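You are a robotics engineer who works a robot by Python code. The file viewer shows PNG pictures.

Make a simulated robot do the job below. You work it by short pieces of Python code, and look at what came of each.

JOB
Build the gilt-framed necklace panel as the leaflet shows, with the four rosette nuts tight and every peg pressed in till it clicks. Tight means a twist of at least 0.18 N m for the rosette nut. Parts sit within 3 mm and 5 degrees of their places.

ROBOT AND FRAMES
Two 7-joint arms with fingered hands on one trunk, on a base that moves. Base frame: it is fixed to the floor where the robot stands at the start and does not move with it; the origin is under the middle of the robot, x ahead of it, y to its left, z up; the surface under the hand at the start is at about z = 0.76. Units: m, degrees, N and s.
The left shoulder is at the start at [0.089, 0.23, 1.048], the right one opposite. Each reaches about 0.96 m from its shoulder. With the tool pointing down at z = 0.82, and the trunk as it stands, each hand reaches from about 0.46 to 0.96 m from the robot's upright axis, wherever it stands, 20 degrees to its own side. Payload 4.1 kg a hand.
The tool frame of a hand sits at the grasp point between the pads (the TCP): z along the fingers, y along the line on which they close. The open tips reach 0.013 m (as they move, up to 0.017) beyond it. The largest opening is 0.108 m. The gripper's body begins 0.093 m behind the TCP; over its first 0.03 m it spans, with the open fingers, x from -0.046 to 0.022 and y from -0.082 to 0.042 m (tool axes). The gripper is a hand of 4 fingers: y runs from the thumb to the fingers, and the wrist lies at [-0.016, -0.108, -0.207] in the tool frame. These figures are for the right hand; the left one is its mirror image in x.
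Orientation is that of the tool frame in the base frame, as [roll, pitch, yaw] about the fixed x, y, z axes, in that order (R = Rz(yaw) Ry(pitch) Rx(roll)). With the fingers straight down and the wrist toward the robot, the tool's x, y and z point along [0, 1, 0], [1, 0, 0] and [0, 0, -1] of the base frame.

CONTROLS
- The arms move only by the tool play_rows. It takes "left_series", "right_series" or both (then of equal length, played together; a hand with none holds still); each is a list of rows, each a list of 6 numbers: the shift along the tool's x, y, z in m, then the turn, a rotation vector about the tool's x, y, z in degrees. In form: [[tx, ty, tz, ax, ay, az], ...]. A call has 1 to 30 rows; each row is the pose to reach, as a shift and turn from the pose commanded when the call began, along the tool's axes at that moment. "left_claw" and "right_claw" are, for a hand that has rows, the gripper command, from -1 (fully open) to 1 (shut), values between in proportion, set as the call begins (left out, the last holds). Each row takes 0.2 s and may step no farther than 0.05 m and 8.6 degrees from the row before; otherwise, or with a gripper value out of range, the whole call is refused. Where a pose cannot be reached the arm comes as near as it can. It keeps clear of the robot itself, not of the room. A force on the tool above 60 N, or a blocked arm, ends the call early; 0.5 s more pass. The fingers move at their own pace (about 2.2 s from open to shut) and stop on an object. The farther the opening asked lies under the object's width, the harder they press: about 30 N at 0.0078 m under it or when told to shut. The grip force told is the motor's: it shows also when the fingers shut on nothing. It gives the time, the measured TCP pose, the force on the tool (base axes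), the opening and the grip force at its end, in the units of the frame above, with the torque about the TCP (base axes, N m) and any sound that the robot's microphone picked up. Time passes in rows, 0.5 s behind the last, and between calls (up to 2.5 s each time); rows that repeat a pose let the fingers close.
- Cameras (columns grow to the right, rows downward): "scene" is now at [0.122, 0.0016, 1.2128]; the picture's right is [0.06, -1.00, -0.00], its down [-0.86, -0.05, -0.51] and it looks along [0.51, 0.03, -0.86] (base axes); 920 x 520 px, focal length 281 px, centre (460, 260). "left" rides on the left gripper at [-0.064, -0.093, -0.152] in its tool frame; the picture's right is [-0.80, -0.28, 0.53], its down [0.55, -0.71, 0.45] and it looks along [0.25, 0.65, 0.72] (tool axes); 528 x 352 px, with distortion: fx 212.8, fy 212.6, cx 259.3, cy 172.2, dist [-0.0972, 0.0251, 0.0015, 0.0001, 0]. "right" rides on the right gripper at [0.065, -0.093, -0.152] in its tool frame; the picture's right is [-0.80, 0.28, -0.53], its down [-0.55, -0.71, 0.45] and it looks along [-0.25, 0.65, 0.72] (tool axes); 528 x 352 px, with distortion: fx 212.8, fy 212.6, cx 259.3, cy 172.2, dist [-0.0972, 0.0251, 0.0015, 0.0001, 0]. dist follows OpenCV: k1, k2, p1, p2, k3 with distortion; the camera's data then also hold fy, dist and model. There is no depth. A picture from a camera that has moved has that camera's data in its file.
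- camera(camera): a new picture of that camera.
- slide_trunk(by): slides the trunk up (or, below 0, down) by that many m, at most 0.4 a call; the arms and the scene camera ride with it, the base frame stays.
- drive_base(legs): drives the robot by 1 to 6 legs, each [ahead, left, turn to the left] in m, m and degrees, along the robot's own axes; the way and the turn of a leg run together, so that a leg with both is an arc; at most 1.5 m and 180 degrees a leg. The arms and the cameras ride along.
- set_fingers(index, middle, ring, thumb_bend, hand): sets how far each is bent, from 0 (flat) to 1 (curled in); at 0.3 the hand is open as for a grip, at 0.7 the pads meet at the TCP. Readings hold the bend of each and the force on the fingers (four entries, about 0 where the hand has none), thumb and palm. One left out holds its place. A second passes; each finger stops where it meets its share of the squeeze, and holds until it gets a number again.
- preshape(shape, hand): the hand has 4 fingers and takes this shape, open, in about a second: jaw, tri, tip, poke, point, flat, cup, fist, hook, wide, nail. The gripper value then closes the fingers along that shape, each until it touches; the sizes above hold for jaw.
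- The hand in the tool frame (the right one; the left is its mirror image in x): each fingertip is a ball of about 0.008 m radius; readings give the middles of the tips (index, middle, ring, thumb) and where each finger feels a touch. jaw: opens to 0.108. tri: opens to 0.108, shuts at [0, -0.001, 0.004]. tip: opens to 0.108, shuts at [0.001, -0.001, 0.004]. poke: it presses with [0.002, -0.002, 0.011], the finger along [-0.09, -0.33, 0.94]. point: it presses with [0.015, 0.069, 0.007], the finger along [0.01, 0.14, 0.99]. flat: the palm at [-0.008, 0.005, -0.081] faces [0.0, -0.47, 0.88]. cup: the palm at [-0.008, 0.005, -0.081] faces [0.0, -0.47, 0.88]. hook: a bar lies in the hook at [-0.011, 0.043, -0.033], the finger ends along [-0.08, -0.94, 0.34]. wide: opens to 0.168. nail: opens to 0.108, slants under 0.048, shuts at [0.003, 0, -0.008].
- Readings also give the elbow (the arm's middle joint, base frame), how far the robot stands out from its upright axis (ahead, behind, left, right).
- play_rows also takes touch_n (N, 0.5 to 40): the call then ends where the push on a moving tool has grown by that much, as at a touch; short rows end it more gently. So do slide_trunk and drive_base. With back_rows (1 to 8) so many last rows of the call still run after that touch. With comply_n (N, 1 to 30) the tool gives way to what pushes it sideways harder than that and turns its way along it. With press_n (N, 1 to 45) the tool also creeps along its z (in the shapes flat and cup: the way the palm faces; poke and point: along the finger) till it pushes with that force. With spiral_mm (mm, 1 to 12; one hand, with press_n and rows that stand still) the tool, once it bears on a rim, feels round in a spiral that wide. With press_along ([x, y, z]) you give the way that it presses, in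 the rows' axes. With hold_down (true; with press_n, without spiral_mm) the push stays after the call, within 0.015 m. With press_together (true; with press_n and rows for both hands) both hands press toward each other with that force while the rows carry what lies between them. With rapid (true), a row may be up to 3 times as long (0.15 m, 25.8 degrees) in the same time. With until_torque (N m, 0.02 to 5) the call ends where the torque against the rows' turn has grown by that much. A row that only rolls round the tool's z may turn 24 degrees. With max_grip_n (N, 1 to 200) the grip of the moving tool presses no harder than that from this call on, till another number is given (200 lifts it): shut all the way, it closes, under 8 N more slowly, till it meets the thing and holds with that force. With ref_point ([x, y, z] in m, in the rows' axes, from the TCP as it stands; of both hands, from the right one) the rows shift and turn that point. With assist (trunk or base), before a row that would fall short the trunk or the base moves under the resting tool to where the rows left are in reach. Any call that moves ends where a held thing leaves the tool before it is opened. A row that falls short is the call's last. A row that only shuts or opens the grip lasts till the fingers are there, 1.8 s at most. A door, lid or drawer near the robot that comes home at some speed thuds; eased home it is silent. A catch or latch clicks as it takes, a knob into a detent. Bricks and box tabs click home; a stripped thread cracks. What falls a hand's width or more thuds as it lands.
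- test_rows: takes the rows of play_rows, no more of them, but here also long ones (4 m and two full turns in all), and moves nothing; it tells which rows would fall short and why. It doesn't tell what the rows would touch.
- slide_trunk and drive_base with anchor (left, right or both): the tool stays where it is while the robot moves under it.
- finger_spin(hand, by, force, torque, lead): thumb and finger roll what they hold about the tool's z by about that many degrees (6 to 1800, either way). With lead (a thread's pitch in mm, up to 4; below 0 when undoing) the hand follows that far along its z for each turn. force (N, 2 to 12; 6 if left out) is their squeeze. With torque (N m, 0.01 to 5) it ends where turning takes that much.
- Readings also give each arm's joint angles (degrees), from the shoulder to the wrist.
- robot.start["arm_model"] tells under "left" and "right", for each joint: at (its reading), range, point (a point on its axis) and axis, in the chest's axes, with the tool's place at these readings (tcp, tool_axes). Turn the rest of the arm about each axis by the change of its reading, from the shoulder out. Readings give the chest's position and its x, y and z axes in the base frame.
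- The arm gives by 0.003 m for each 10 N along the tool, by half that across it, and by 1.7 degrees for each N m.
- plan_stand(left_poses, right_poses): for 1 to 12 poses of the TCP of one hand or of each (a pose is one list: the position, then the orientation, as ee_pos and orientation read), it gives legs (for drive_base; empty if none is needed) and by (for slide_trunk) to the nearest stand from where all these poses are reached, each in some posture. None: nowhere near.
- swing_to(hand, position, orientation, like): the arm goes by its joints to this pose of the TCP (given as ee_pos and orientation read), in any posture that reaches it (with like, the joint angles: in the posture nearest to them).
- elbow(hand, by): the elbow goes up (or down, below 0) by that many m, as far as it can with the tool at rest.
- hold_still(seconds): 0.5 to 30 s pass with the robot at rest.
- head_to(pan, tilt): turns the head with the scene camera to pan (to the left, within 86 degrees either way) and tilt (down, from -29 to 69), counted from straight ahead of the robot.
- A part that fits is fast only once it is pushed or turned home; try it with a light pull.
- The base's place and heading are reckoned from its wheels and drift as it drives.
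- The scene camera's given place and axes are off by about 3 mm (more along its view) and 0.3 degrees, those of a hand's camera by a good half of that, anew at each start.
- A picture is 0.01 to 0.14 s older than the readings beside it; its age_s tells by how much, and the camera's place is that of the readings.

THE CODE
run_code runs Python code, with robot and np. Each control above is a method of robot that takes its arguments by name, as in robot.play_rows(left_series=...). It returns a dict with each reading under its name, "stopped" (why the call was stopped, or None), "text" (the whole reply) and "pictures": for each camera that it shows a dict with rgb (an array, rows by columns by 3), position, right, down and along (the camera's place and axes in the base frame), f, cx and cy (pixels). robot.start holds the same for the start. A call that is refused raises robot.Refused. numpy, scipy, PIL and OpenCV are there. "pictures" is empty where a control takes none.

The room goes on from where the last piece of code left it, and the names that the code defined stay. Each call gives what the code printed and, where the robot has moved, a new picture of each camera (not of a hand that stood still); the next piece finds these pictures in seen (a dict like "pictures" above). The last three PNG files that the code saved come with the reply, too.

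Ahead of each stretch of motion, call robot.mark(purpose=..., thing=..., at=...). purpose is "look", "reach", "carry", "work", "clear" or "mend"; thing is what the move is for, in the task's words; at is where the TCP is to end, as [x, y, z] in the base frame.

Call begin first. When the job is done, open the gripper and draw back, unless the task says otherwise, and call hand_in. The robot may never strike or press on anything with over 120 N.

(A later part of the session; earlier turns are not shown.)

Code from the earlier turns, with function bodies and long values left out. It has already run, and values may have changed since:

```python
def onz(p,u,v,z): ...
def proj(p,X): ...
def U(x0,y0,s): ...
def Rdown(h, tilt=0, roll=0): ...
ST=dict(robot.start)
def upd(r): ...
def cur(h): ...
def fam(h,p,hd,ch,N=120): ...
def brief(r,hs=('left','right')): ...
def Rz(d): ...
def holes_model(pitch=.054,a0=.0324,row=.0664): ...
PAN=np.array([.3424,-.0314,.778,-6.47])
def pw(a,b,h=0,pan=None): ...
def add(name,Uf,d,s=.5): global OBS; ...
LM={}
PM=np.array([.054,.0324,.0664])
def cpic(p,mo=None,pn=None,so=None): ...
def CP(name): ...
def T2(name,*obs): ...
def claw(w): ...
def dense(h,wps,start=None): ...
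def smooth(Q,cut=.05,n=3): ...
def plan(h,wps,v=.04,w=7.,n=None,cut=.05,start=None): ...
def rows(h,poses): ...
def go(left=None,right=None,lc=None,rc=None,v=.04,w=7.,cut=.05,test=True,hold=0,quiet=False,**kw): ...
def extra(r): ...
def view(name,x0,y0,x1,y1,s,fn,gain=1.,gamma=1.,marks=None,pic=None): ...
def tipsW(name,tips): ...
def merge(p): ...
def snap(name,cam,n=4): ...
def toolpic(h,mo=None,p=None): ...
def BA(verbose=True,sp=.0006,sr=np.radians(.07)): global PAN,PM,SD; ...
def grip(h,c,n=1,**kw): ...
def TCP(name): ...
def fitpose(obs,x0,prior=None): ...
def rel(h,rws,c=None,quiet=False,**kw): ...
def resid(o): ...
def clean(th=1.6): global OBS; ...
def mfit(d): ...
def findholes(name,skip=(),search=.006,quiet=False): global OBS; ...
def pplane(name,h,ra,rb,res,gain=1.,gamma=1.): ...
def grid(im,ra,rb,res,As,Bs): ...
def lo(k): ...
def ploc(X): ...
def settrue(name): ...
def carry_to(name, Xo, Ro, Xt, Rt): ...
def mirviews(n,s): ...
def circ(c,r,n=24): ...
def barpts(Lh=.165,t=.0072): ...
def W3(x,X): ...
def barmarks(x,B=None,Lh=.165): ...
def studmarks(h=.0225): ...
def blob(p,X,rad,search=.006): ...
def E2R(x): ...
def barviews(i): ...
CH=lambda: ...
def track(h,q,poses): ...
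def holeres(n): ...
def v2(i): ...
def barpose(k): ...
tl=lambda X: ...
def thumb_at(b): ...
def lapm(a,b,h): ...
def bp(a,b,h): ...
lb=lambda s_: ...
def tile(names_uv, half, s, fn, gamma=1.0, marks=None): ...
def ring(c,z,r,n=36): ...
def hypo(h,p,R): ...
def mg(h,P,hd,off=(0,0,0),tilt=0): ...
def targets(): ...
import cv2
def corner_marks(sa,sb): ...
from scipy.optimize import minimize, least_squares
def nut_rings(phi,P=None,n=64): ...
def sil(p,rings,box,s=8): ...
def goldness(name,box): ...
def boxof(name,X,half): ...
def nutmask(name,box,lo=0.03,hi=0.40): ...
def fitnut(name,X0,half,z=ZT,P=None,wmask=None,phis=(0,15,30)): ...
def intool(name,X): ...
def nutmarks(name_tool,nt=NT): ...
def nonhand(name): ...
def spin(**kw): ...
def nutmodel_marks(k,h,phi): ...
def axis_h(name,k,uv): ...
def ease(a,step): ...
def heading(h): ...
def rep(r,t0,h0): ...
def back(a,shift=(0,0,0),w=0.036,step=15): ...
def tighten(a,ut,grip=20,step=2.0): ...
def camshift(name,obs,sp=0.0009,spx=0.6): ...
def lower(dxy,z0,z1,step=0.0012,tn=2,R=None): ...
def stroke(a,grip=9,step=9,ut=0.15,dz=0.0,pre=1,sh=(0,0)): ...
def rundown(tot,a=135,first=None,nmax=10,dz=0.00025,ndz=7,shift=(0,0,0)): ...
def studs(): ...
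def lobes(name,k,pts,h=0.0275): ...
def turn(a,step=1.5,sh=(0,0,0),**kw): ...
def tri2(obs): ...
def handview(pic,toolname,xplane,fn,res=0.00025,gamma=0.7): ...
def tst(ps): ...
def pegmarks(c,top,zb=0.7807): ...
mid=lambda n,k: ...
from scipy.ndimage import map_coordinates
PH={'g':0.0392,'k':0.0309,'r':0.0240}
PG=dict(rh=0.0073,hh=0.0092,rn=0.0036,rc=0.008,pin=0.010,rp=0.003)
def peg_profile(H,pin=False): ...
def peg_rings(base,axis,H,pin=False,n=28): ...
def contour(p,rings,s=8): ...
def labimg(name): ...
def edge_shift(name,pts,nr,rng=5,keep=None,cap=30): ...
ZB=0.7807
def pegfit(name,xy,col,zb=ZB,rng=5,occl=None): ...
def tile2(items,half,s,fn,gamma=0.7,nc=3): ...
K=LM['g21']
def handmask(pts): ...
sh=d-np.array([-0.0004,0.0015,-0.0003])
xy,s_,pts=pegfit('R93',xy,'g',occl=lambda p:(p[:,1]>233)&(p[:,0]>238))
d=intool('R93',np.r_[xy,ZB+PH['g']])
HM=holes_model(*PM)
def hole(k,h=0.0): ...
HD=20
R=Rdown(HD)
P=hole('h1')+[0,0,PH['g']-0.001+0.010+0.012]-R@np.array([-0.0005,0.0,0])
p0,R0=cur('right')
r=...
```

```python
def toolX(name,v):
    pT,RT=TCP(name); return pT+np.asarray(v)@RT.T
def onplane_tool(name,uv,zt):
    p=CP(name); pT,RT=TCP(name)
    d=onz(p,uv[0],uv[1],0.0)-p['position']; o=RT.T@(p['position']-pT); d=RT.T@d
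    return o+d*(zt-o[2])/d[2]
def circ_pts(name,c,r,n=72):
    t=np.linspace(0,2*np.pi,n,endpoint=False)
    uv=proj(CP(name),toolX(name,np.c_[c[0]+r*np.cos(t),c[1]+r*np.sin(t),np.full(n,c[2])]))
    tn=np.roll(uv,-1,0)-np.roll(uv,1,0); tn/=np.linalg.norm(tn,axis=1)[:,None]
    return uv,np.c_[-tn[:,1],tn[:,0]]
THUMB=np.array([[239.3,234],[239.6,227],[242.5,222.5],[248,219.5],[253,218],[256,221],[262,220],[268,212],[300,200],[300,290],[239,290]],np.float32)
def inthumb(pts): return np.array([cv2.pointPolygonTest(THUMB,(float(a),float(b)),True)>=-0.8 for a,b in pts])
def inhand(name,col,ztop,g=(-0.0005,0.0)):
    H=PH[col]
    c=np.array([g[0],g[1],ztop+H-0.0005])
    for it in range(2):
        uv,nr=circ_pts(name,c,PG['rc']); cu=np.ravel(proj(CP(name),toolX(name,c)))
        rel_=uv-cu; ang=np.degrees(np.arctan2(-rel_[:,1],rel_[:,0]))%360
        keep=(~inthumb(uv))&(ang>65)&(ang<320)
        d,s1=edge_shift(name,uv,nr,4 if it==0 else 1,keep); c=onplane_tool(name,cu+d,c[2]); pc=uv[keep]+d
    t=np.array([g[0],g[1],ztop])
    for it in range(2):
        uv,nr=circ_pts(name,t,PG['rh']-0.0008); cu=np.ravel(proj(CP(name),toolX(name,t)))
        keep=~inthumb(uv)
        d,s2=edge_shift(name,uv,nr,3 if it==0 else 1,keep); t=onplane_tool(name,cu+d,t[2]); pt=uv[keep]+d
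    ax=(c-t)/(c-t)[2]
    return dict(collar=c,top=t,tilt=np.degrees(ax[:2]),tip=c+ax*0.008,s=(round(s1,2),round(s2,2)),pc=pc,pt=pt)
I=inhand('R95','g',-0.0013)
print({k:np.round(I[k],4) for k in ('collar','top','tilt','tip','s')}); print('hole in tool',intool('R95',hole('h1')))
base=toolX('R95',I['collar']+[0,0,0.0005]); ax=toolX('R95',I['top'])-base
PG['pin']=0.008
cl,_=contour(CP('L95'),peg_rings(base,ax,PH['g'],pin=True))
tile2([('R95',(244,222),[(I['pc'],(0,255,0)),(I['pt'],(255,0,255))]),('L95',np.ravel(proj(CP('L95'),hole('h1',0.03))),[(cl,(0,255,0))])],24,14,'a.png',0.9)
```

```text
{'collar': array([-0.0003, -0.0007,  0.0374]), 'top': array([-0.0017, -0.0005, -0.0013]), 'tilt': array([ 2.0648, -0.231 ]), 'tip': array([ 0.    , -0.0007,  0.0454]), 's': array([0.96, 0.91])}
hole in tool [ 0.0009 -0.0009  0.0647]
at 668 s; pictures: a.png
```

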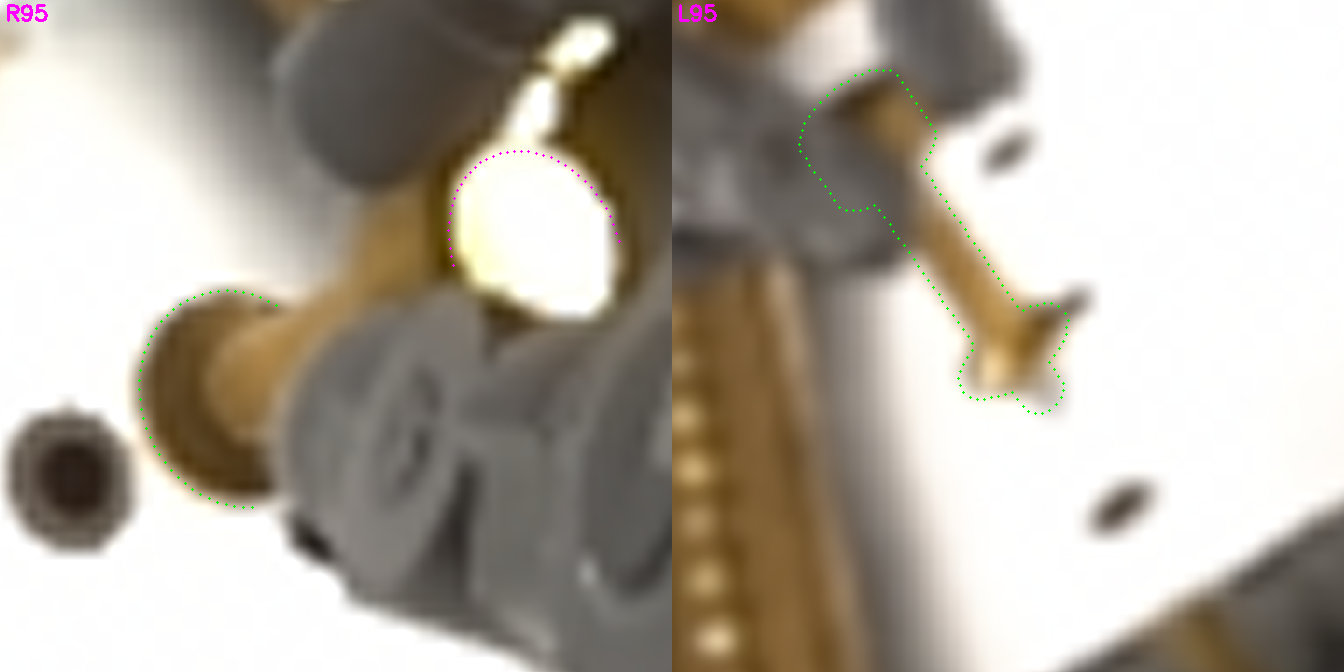

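```python
def extra_lines(r): return [l for l in r['text'].split('\n') if not l.startswith(('left_','right_','chest','head','trunk','robot x','stands','time_s','right joints'))]
def rp(r,z0=None):
    print('p',r['right_ee_pos'],'F',r['right_contact_force'],'T',r['right_wrist_torque'],'w',r['right_width'],r['right_finger forces'],'touch',r.get('right_touch'),extra_lines(r))
hT=intool('R95',hole('h1')); dx,dy=(hT-I['tip'])[:2]; D=hT[2]-(I['collar'][2]+0.0005); print(dx,dy,D)
zs=[D-0.018,D-0.0105]+list(np.arange(D-0.009,D+0.0016,0.0015))
r=robot.play_rows(right_series=[[dx,dy,float(z),0,0,0] for z in zs],touch_n=3); upd(r); rp(r)
snap('R96','right',n=2); snap('L96','left',n=2)
findholes('R96',quiet=True,skip=('h1',)); findholes('L96',quiet=True,skip=('h1',)); BA(False); print('hole in tool',intool('R96',hole('h1')))
I2=inhand('R96','g',-0.0013); print({k:np.round(I2[k],4) for k in ('collar','top','tilt','tip','s')})
tile2([('R96',(244,222),[(I2['pc'],(0,255,0)),(I2['pt'],(255,0,255))]),('L96',np.ravel(proj(CP('L95'),hole('h1',0.015))),[])],24,14,'a.png',0.9)
```

```text
0.0008957857570470169 -0.00019998012774930928 0.026810479171192003
p [0.4111, 0.0162, 0.8252] F [-0.1, 0.5, -0.4] T [-0.01, -0.04, -0.01] w 0.0062 [3.4, 5.8, 0.0, 0.0, 7.4, 0.1] touch [[0.0046, 0.0029, 0.0042], [-0.0065, 0.0043, 0.0049], None, [-0.0018, -0.0084, 0.0031]] ["stopped in row 7 (right hand): the force on the tool changed by as much as was asked; the commanded pose now lies on the row's line, as far along as the tool got"]
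hole in tool [-0.0001 -0.0015  0.0449]
{'collar': array([-0.0002, -0.0011,  0.0374]), 'top': array([-0.0016,  0.0004, -0.0013]), 'tilt': array([ 2.083 , -2.1504]), 'tip': array([ 0.0001, -0.0014,  0.0454]), 's': array([0.82, 0.97])}
at 670 s; pictures: scene, right, a.png
```

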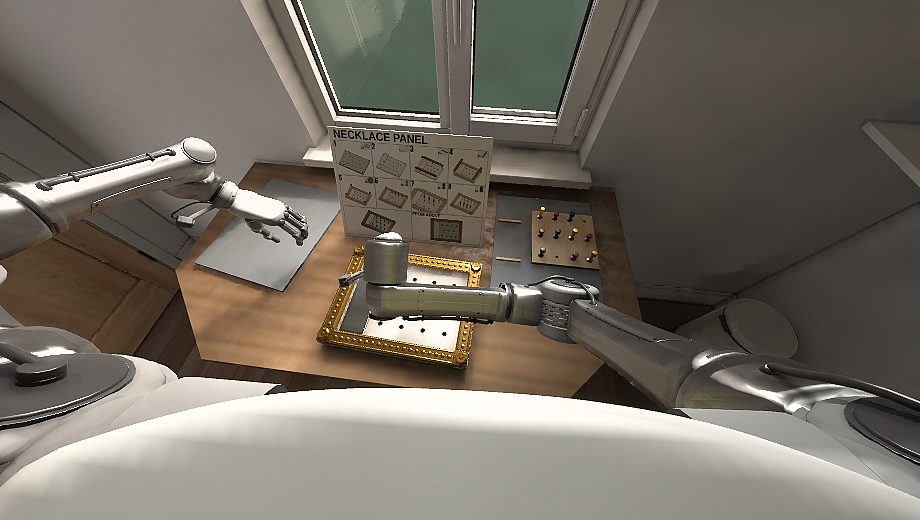

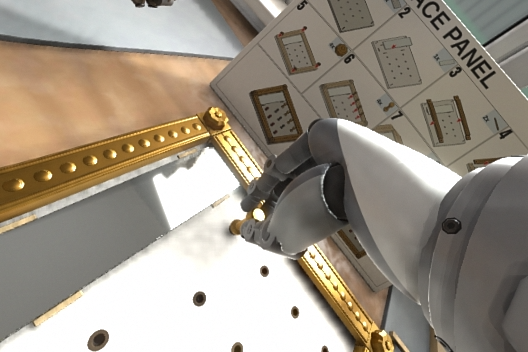

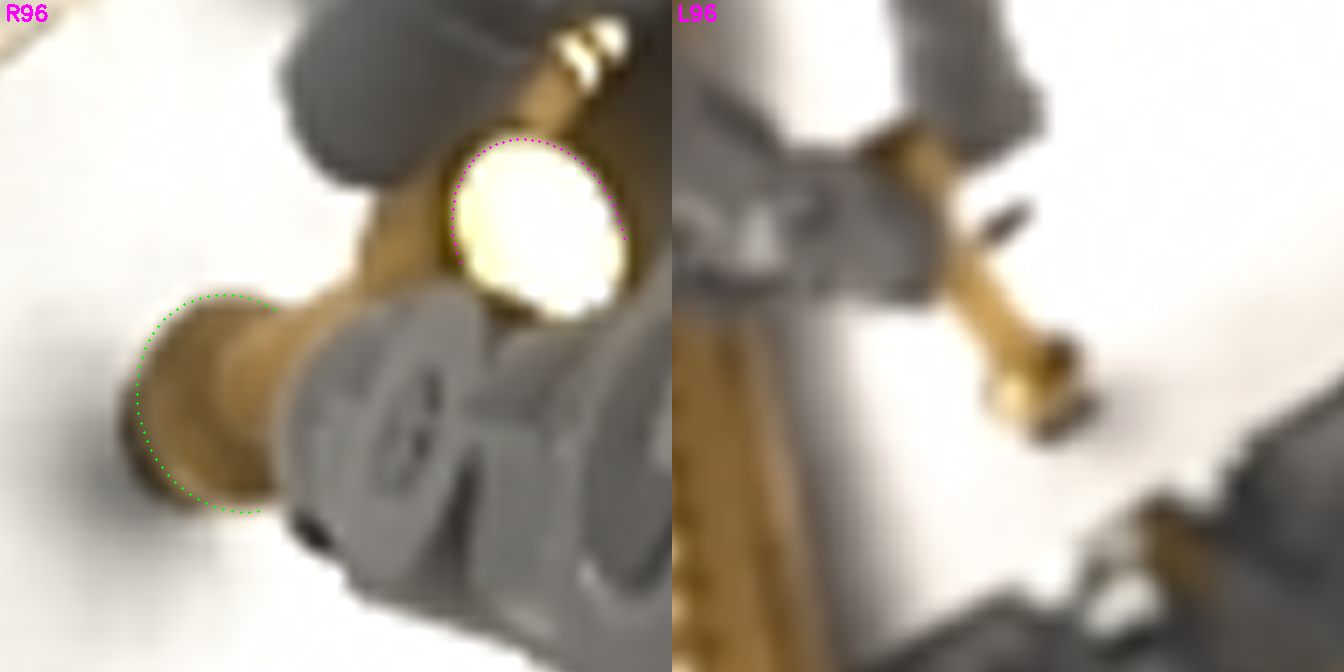

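```python
robot.mark(purpose="work", thing="press the first gold peg in till it clicks", at=[0.4111,0.0162,0.8175])
r=robot.play_rows(right_series=[[0]*6]+[[0,0,0.001*i,0,0,0] for i in range(1,11)],right_claw=1.0,max_grip_n=24,touch_n=12); upd(r); rp(r)
snap('R97','right',n=2); snap('L97','left',n=2)
findholes('R97',quiet=True,skip=('h1',)); findholes('L97',quiet=True,skip=('h1',)); BA(False); print('hole in tool',intool('R97',hole('h1')),PAN)
tile2([('R97',(244,222),[(I2['pc'],(0,255,0)),(I2['pt'],(255,0,255))]),('L97',np.ravel(proj(CP('L95'),hole('h1',0.015))),[])],24,14,'a.png',0.9)
```

```text
p [0.408, 0.0175, 0.8199] F [-5.8, -0.4, 0.9] T [0.01, -0.02, 0.0] w 0.0 [0.0, 0.2, 0.0, 0.1, 0.0, 0.1] touch None ["stopped in row 11 (right hand): the force on the tool changed by as much as was asked; the commanded pose now lies on the row's line, as far along as the tool got"]
hole in tool [-0.0016  0.0013  0.0397] [ 0.3389 -0.0244  0.7808 -6.359 ]
at 673 s; pictures: scene, right, a.png
```

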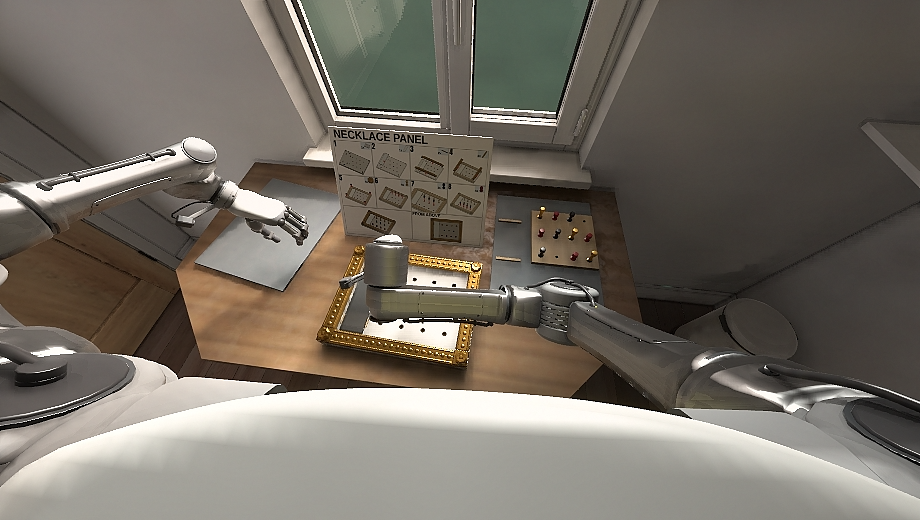

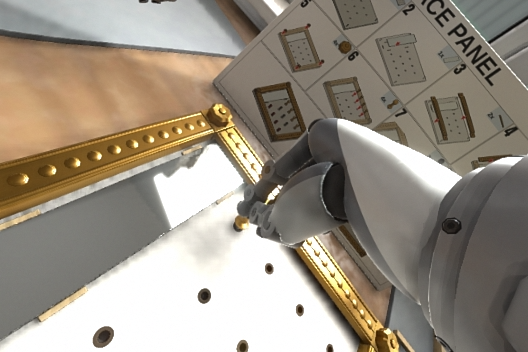

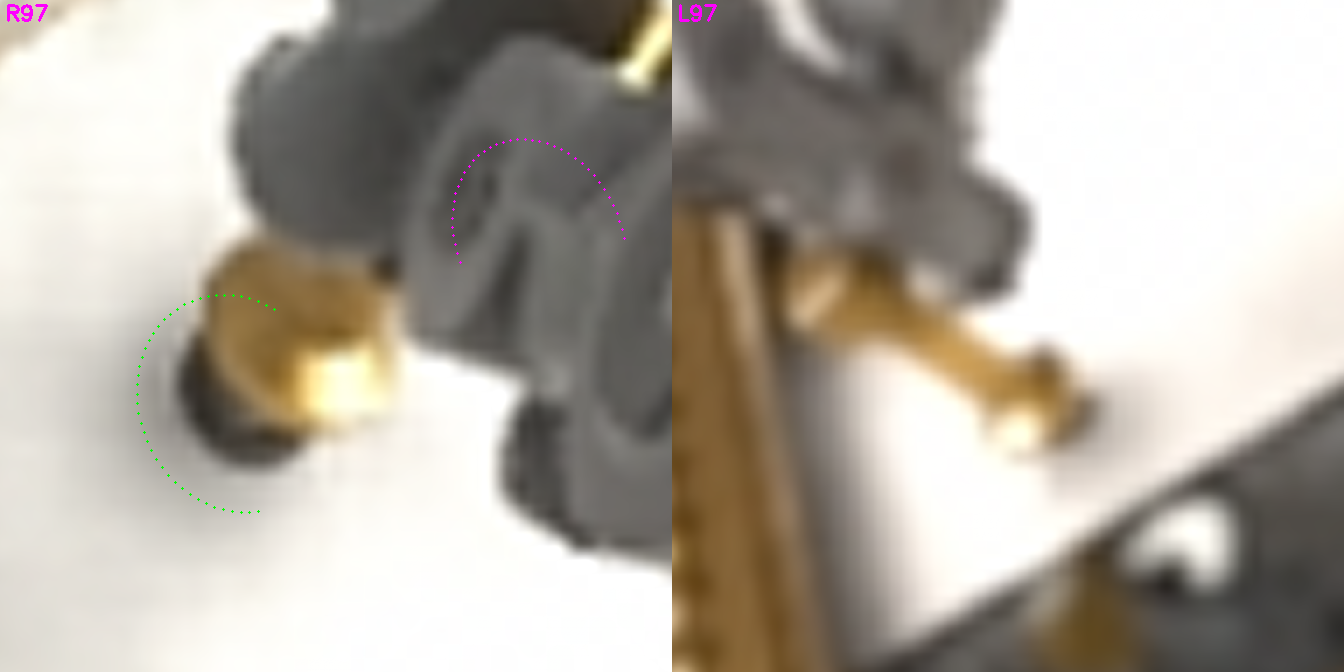

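```python
print({k:ST[k] for k in ('right_fingertips','right_bend','right_finger_force','right_mean force')})
snap('R98','right'); snap('L98','left'); snap('S98','scene')
view('R98',200,150,320,260,8,'a.png',gamma=0.8)
c=np.ravel(proj(CP('L95'),hole('h1',0.015))); print(c)
view('L98',int(c[0])-45,int(c[1])-40,int(c[0])+35,int(c[1])+30,13,'b.png',gamma=0.9)
```

```text
{'right_fingertips': [[0.0108, 0.0009, 0.0034], [-0.0112, -0.0095, -0.0029], [-0.0266, -0.0048, -0.0712], [0.0027, 0.0018, -0.0007]], 'right_bend': [0.71, 0.76, 1.0, 0.73], 'right_finger_force': 24.2, 'right_mean force': [0.13, -0.17, -0.08]}
[268.5317  75.4408]
at 673 s; pictures: a.png, b.png
```

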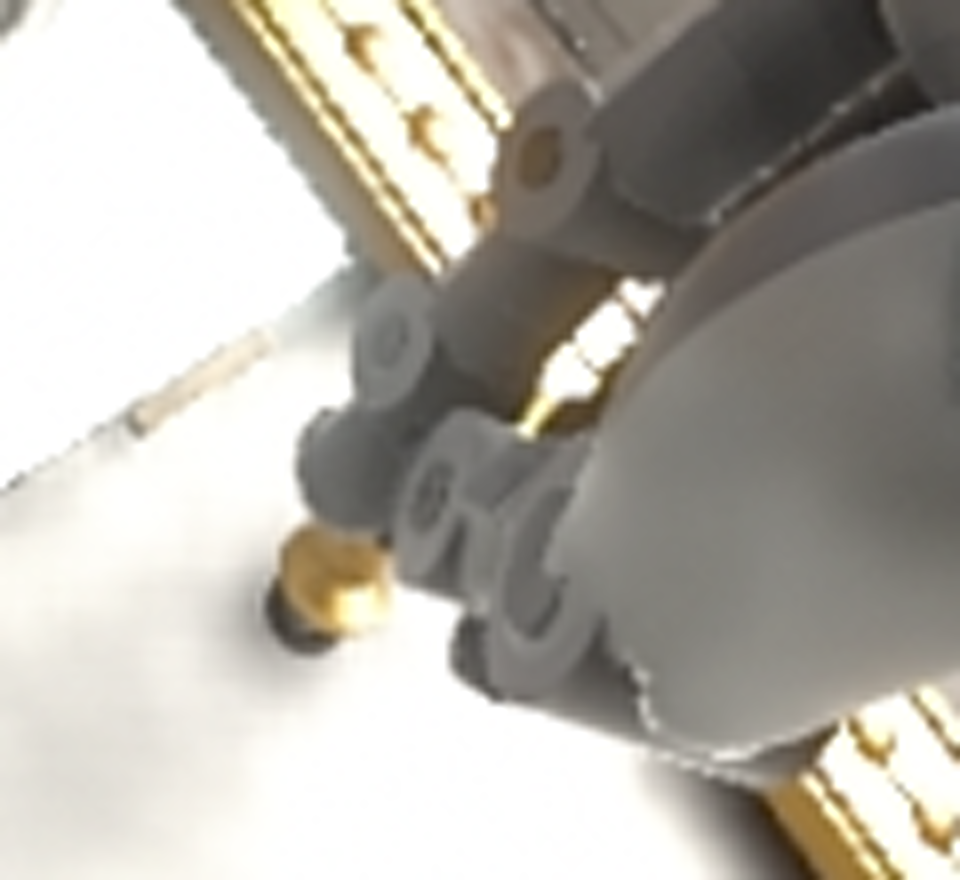

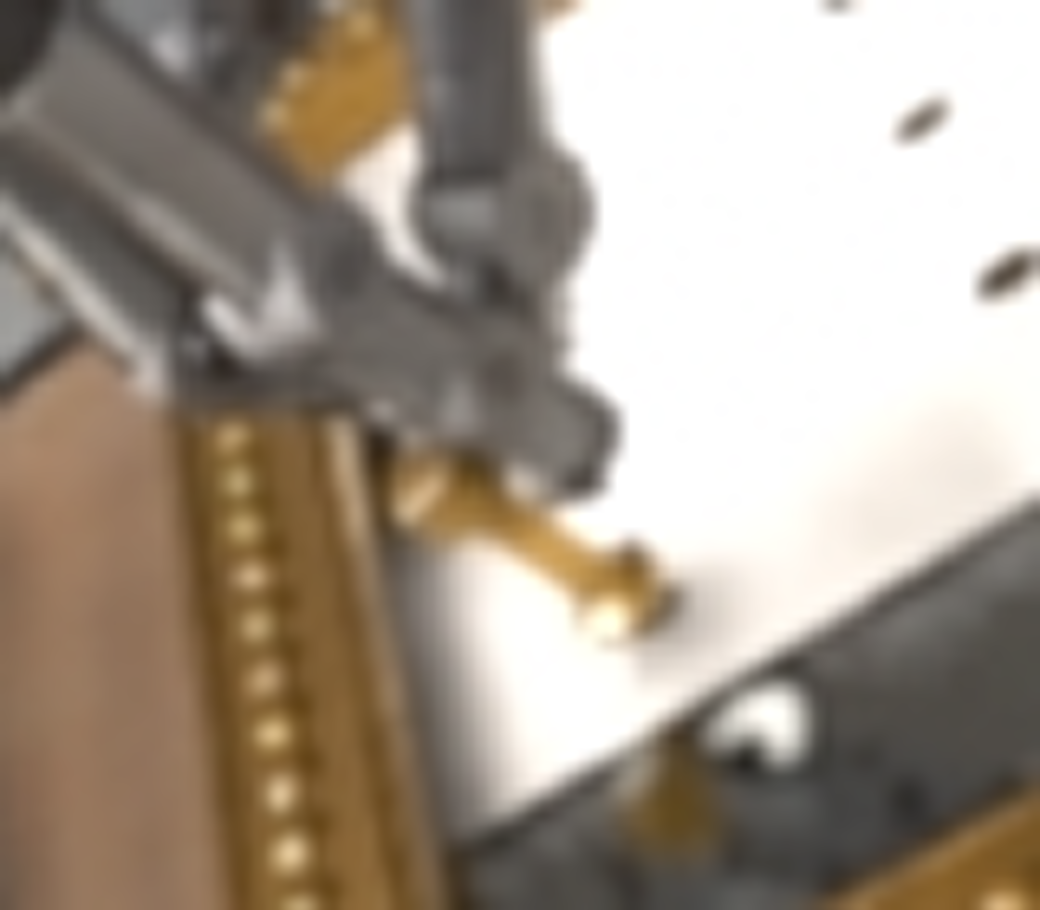

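```python
for n in ('R98','L98','S98'): findholes(n,quiet=True,skip=('h1',))
BA(False); print(PAN)
H1=hole('h1')
def pegpose(x):
    t=np.radians(x[3]); az=np.radians(x[4]); ax=np.array([np.sin(t)*np.cos(az),np.sin(t)*np.sin(az),np.cos(t)])
    return H1+np.array(x[:3])/1000,ax
LAB={n:labimg(n) for n in ('R98','L98')}
def escore(name,pts,nr,cap=30):
    L=LAB[name]; a=pts+0.8*nr; b=pts-0.8*nr
    dd=np.stack([map_coordinates(L[...,k],[a[:,1],a[:,0]],order=1)-map_coordinates(L[...,k],[b[:,1],b[:,0]],order=1) for k in range(3)],1)
    return np.tanh(np.linalg.norm(dd*[1,1.5,1.5],axis=1)/cap)
u=U(int(c[0])-45,int(c[1])-40,13); u2=U(200,150,8)
# manual picks: head top centre and collar centre in L98, collar centre in R98
def f(x):
    b,ax=pegpose(x)
    return np.r_[(np.ravel(proj(CP('L98'),b+ax*PH['g']))-u(418,490))/0.6,(np.ravel(proj(CP('L98'),b+ax*0.001))-u(618,592))/0.5,(np.ravel(proj(CP('R98'),b+ax*0.0005))-u2(335,577))/0.3,
        ((b-ax*0.007)[:2]-H1[:2])/0.0008]
s=least_squares(f,[3,0,5,30,10]); print(s.x,np.round(s.fun,1)); b,ax=pegpose(s.x)
print('head centre',b+ax*(PH['g']-0.0045),'tip rel',b-ax*0.008-H1, 'tool',intool('R98',b+ax*(PH['g']-0.0045)))
tile2([(n,np.ravel(proj(CP(n),b+ax*0.015)),[(contour(CP(n),peg_rings(b,ax,PH['g'],pin=True))[0],(0,255,0))]) for n in ('R98','L98')],24,14,'a.png',0.9)
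```

```text
[ 0.3389 -0.0244  0.7808 -6.3675]
[ 2.4197  1.1809  5.8924 24.3173 31.0143] [-0.1 -0.1 -0.8  0.  -0.3 -0.  -0.1 -0.4]
head centre [0.4245 0.0247 0.8183] tip rel [-0.0004 -0.0005 -0.0014] tool [0.0015 0.0181 0.0022]
at 673 s; pictures: a.png
```

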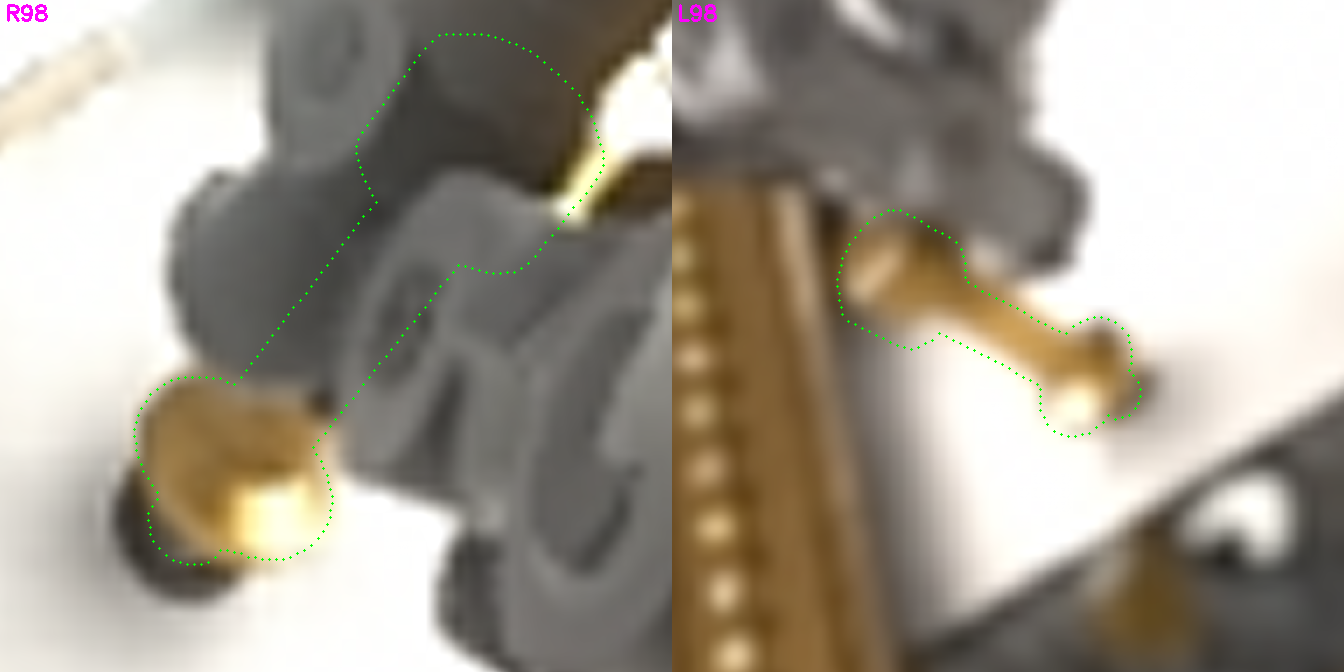

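```python
r=robot.hold_still(seconds=0.5); upd(r); rp(r); print(r['right_mean force'],r['right_fingertips'])
snap('L99','left',n=2)
tile2([(n,np.ravel(proj(CP('L98'),b+ax*0.015)),[]) for n in ('L98','L99')],24,14,'a.png',0.9)
```

```text
p [0.4093, 0.0169, 0.8188] F [-1.2, 0.3, 0.2] T [0.03, -0.01, 0.02] w 0.0 [0.0, 0.1, 0.0, 0.0, 0.1, 0.1] touch None []
[-4.79, 0.42, 1.67] [[0.0108, 0.0026, 0.0042], [-0.0114, -0.0108, -0.0036], [-0.0266, -0.0048, -0.0712], [0.0029, 0.0025, -0.0011]]
at 674 s; pictures: scene, a.png
```

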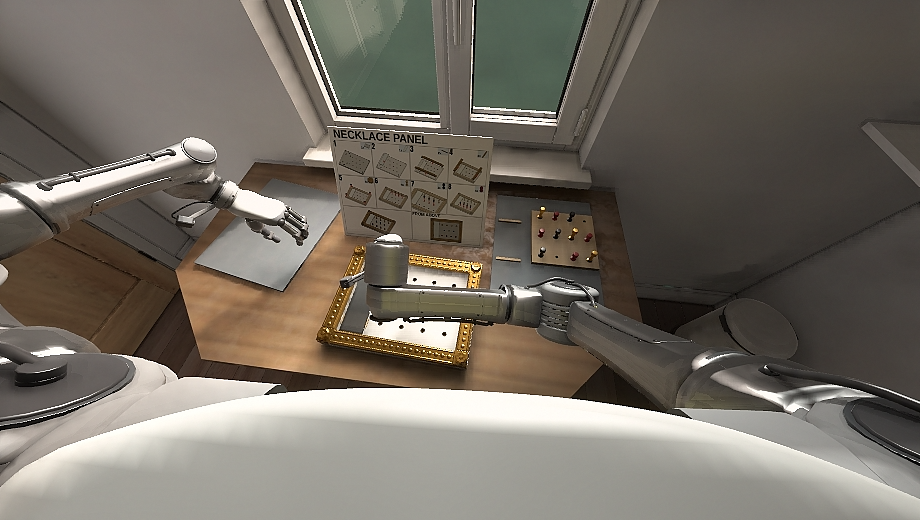

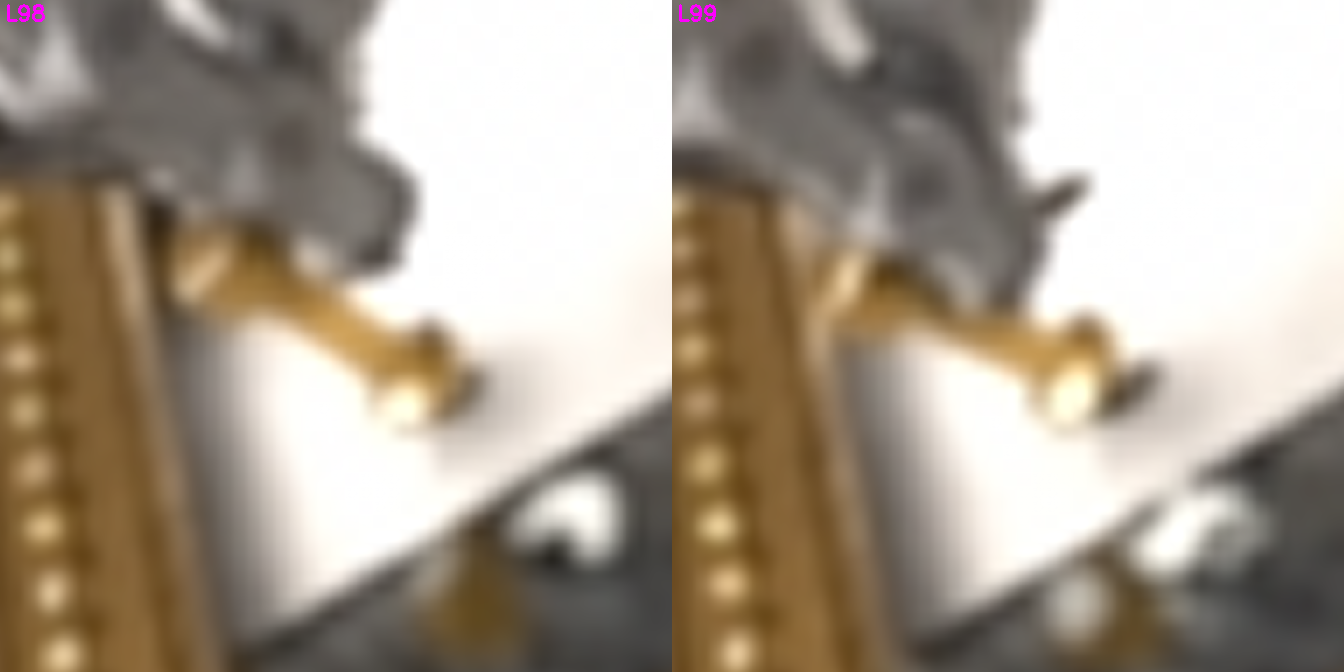

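```python
import inspect, time
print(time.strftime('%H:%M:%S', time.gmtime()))
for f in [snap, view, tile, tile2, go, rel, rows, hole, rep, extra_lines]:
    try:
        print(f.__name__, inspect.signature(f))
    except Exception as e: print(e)
snap('L100','left'); snap('R100','right'); snap('S100','scene')
print(cur('right'), cur('left'))
from PIL import Image
for n in ['L100','R100','S100']:
    im=CP[n]['rgb'] if isinstance(CP[n],dict) else None
    print(n, type(CP[n]), None if im is None else im.shape)
```

```text
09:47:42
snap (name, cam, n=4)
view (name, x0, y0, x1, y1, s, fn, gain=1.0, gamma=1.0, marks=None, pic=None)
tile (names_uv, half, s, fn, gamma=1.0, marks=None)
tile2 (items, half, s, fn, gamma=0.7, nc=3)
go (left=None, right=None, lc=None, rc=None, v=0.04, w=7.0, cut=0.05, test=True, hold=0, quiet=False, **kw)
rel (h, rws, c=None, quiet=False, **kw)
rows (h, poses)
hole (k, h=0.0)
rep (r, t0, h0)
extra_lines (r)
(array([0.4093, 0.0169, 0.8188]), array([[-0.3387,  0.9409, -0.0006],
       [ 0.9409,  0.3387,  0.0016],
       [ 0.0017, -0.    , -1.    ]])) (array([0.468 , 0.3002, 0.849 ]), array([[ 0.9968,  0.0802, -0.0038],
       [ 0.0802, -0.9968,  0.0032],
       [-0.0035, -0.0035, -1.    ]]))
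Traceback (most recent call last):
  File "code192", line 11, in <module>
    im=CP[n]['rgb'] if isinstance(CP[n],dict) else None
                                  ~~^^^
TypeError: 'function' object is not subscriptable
at 674 s; pictures: none, as the robot has not moved
```

```python
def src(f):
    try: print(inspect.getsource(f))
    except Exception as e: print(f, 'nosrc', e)
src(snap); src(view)
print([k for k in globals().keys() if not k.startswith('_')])
```

```text
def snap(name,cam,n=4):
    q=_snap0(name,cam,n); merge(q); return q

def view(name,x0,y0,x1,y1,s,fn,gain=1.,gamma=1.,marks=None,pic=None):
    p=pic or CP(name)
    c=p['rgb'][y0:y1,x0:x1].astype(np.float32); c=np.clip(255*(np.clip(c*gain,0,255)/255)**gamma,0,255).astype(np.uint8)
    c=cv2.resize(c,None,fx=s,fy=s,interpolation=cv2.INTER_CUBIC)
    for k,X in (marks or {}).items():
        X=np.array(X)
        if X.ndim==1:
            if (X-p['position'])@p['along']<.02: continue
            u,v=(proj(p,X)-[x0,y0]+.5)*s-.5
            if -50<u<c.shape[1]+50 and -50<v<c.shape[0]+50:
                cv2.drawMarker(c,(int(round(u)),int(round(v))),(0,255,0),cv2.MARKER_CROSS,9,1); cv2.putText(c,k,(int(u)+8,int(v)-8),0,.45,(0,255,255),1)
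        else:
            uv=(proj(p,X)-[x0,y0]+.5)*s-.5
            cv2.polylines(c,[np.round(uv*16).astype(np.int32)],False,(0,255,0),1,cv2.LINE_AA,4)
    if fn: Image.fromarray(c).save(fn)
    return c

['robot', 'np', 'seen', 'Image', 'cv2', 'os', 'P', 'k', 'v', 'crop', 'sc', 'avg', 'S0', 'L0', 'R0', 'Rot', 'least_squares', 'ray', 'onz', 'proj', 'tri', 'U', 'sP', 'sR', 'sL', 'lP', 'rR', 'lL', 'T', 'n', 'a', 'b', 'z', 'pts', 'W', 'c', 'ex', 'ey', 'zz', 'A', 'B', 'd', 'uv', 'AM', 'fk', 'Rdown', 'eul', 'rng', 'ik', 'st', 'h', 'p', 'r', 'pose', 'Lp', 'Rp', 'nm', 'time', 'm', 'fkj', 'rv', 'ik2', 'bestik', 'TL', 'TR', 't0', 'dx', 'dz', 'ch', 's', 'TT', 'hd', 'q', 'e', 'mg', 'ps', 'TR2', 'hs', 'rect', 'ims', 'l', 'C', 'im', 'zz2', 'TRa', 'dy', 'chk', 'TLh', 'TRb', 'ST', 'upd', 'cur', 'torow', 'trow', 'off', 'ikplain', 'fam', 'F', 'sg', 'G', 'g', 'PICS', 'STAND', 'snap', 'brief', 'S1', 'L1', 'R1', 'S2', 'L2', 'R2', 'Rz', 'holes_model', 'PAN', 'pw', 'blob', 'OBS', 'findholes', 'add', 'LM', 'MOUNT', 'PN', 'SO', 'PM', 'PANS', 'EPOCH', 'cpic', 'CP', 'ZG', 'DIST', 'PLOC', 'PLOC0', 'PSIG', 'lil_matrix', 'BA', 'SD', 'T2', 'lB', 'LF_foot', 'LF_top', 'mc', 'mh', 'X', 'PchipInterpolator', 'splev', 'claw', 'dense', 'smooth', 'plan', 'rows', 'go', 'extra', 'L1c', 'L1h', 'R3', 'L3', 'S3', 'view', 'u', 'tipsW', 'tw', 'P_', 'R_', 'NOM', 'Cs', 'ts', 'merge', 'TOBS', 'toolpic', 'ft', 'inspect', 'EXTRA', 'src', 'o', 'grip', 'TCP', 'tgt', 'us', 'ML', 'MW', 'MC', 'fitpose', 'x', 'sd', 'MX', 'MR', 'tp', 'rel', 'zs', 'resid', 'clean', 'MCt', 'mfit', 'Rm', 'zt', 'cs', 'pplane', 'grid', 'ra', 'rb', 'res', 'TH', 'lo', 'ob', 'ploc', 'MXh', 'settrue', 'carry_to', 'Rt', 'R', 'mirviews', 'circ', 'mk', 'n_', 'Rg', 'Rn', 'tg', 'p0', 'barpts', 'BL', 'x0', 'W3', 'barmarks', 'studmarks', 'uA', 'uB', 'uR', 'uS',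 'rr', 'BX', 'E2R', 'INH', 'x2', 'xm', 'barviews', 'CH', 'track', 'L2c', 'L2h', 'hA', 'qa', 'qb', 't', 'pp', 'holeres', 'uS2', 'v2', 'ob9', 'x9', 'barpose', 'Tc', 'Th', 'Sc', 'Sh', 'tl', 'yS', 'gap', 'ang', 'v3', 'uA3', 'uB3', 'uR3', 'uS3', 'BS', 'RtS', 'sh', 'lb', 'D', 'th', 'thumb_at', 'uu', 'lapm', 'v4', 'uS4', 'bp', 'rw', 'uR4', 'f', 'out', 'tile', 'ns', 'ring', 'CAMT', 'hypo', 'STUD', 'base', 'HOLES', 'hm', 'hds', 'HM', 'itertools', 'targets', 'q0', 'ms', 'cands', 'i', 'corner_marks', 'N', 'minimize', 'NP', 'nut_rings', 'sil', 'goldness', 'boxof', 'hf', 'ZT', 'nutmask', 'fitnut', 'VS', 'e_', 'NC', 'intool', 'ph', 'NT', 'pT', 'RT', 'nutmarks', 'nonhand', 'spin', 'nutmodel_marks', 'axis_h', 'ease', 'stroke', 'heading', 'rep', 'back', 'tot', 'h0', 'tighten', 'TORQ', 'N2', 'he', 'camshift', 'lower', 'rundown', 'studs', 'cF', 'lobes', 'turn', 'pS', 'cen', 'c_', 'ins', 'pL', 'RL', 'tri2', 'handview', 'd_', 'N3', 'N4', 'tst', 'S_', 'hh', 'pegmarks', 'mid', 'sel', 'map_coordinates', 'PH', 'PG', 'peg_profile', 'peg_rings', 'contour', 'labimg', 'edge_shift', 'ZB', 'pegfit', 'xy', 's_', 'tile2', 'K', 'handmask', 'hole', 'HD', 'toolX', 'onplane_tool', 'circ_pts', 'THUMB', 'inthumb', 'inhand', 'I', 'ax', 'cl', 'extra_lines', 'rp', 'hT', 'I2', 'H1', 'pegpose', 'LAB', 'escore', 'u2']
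at 674 s; pictures: none, as the robot has not moved
```

```python
view('L100',190,10,370,150,6,'a.png',gamma=0.7,marks={'h1':hole('h1')})
view('R100',0,0,528,352,2,'b.png',gamma=0.7,marks={'h1':hole('h1'),'h2':hole('h2')})
view('S100',250,130,620,400,3,'c.png',gamma=0.8,marks={'h1':hole('h1')})
print(HM)
```

```text
{'h1': (np.float64(-0.048138515787144884), np.float64(0.06601110717344469)), 'n1': (np.float64(-0.048138515787144884), np.float64(-0.06601110717344469)), 'h2': (np.float64(0.005836928556975075), np.float64(0.06601110717344469)), 'n2': (np.float64(0.005836928556975075), np.float64(-0.06601110717344469)), 'h3': (np.float64(0.05981237290109503), np.float64(0.06601110717344469)), 'n3': (np.float64(0.05981237290109503), np.float64(-0.06601110717344469)), 'h4': (np.float64(0.11378781724521499), np.float64(0.06601110717344469)), 'n4': (np.float64(0.11378781724521499), np.float64(-0.06601110717344469)), 'm1': (np.float64(-0.0211507936150849), 0), 'm2': (np.float64(0.03282465072903505), 0), 'm3': (np.float64(0.086800095073155), 0)}
at 674 s; pictures: a.png, b.png, c.png
```

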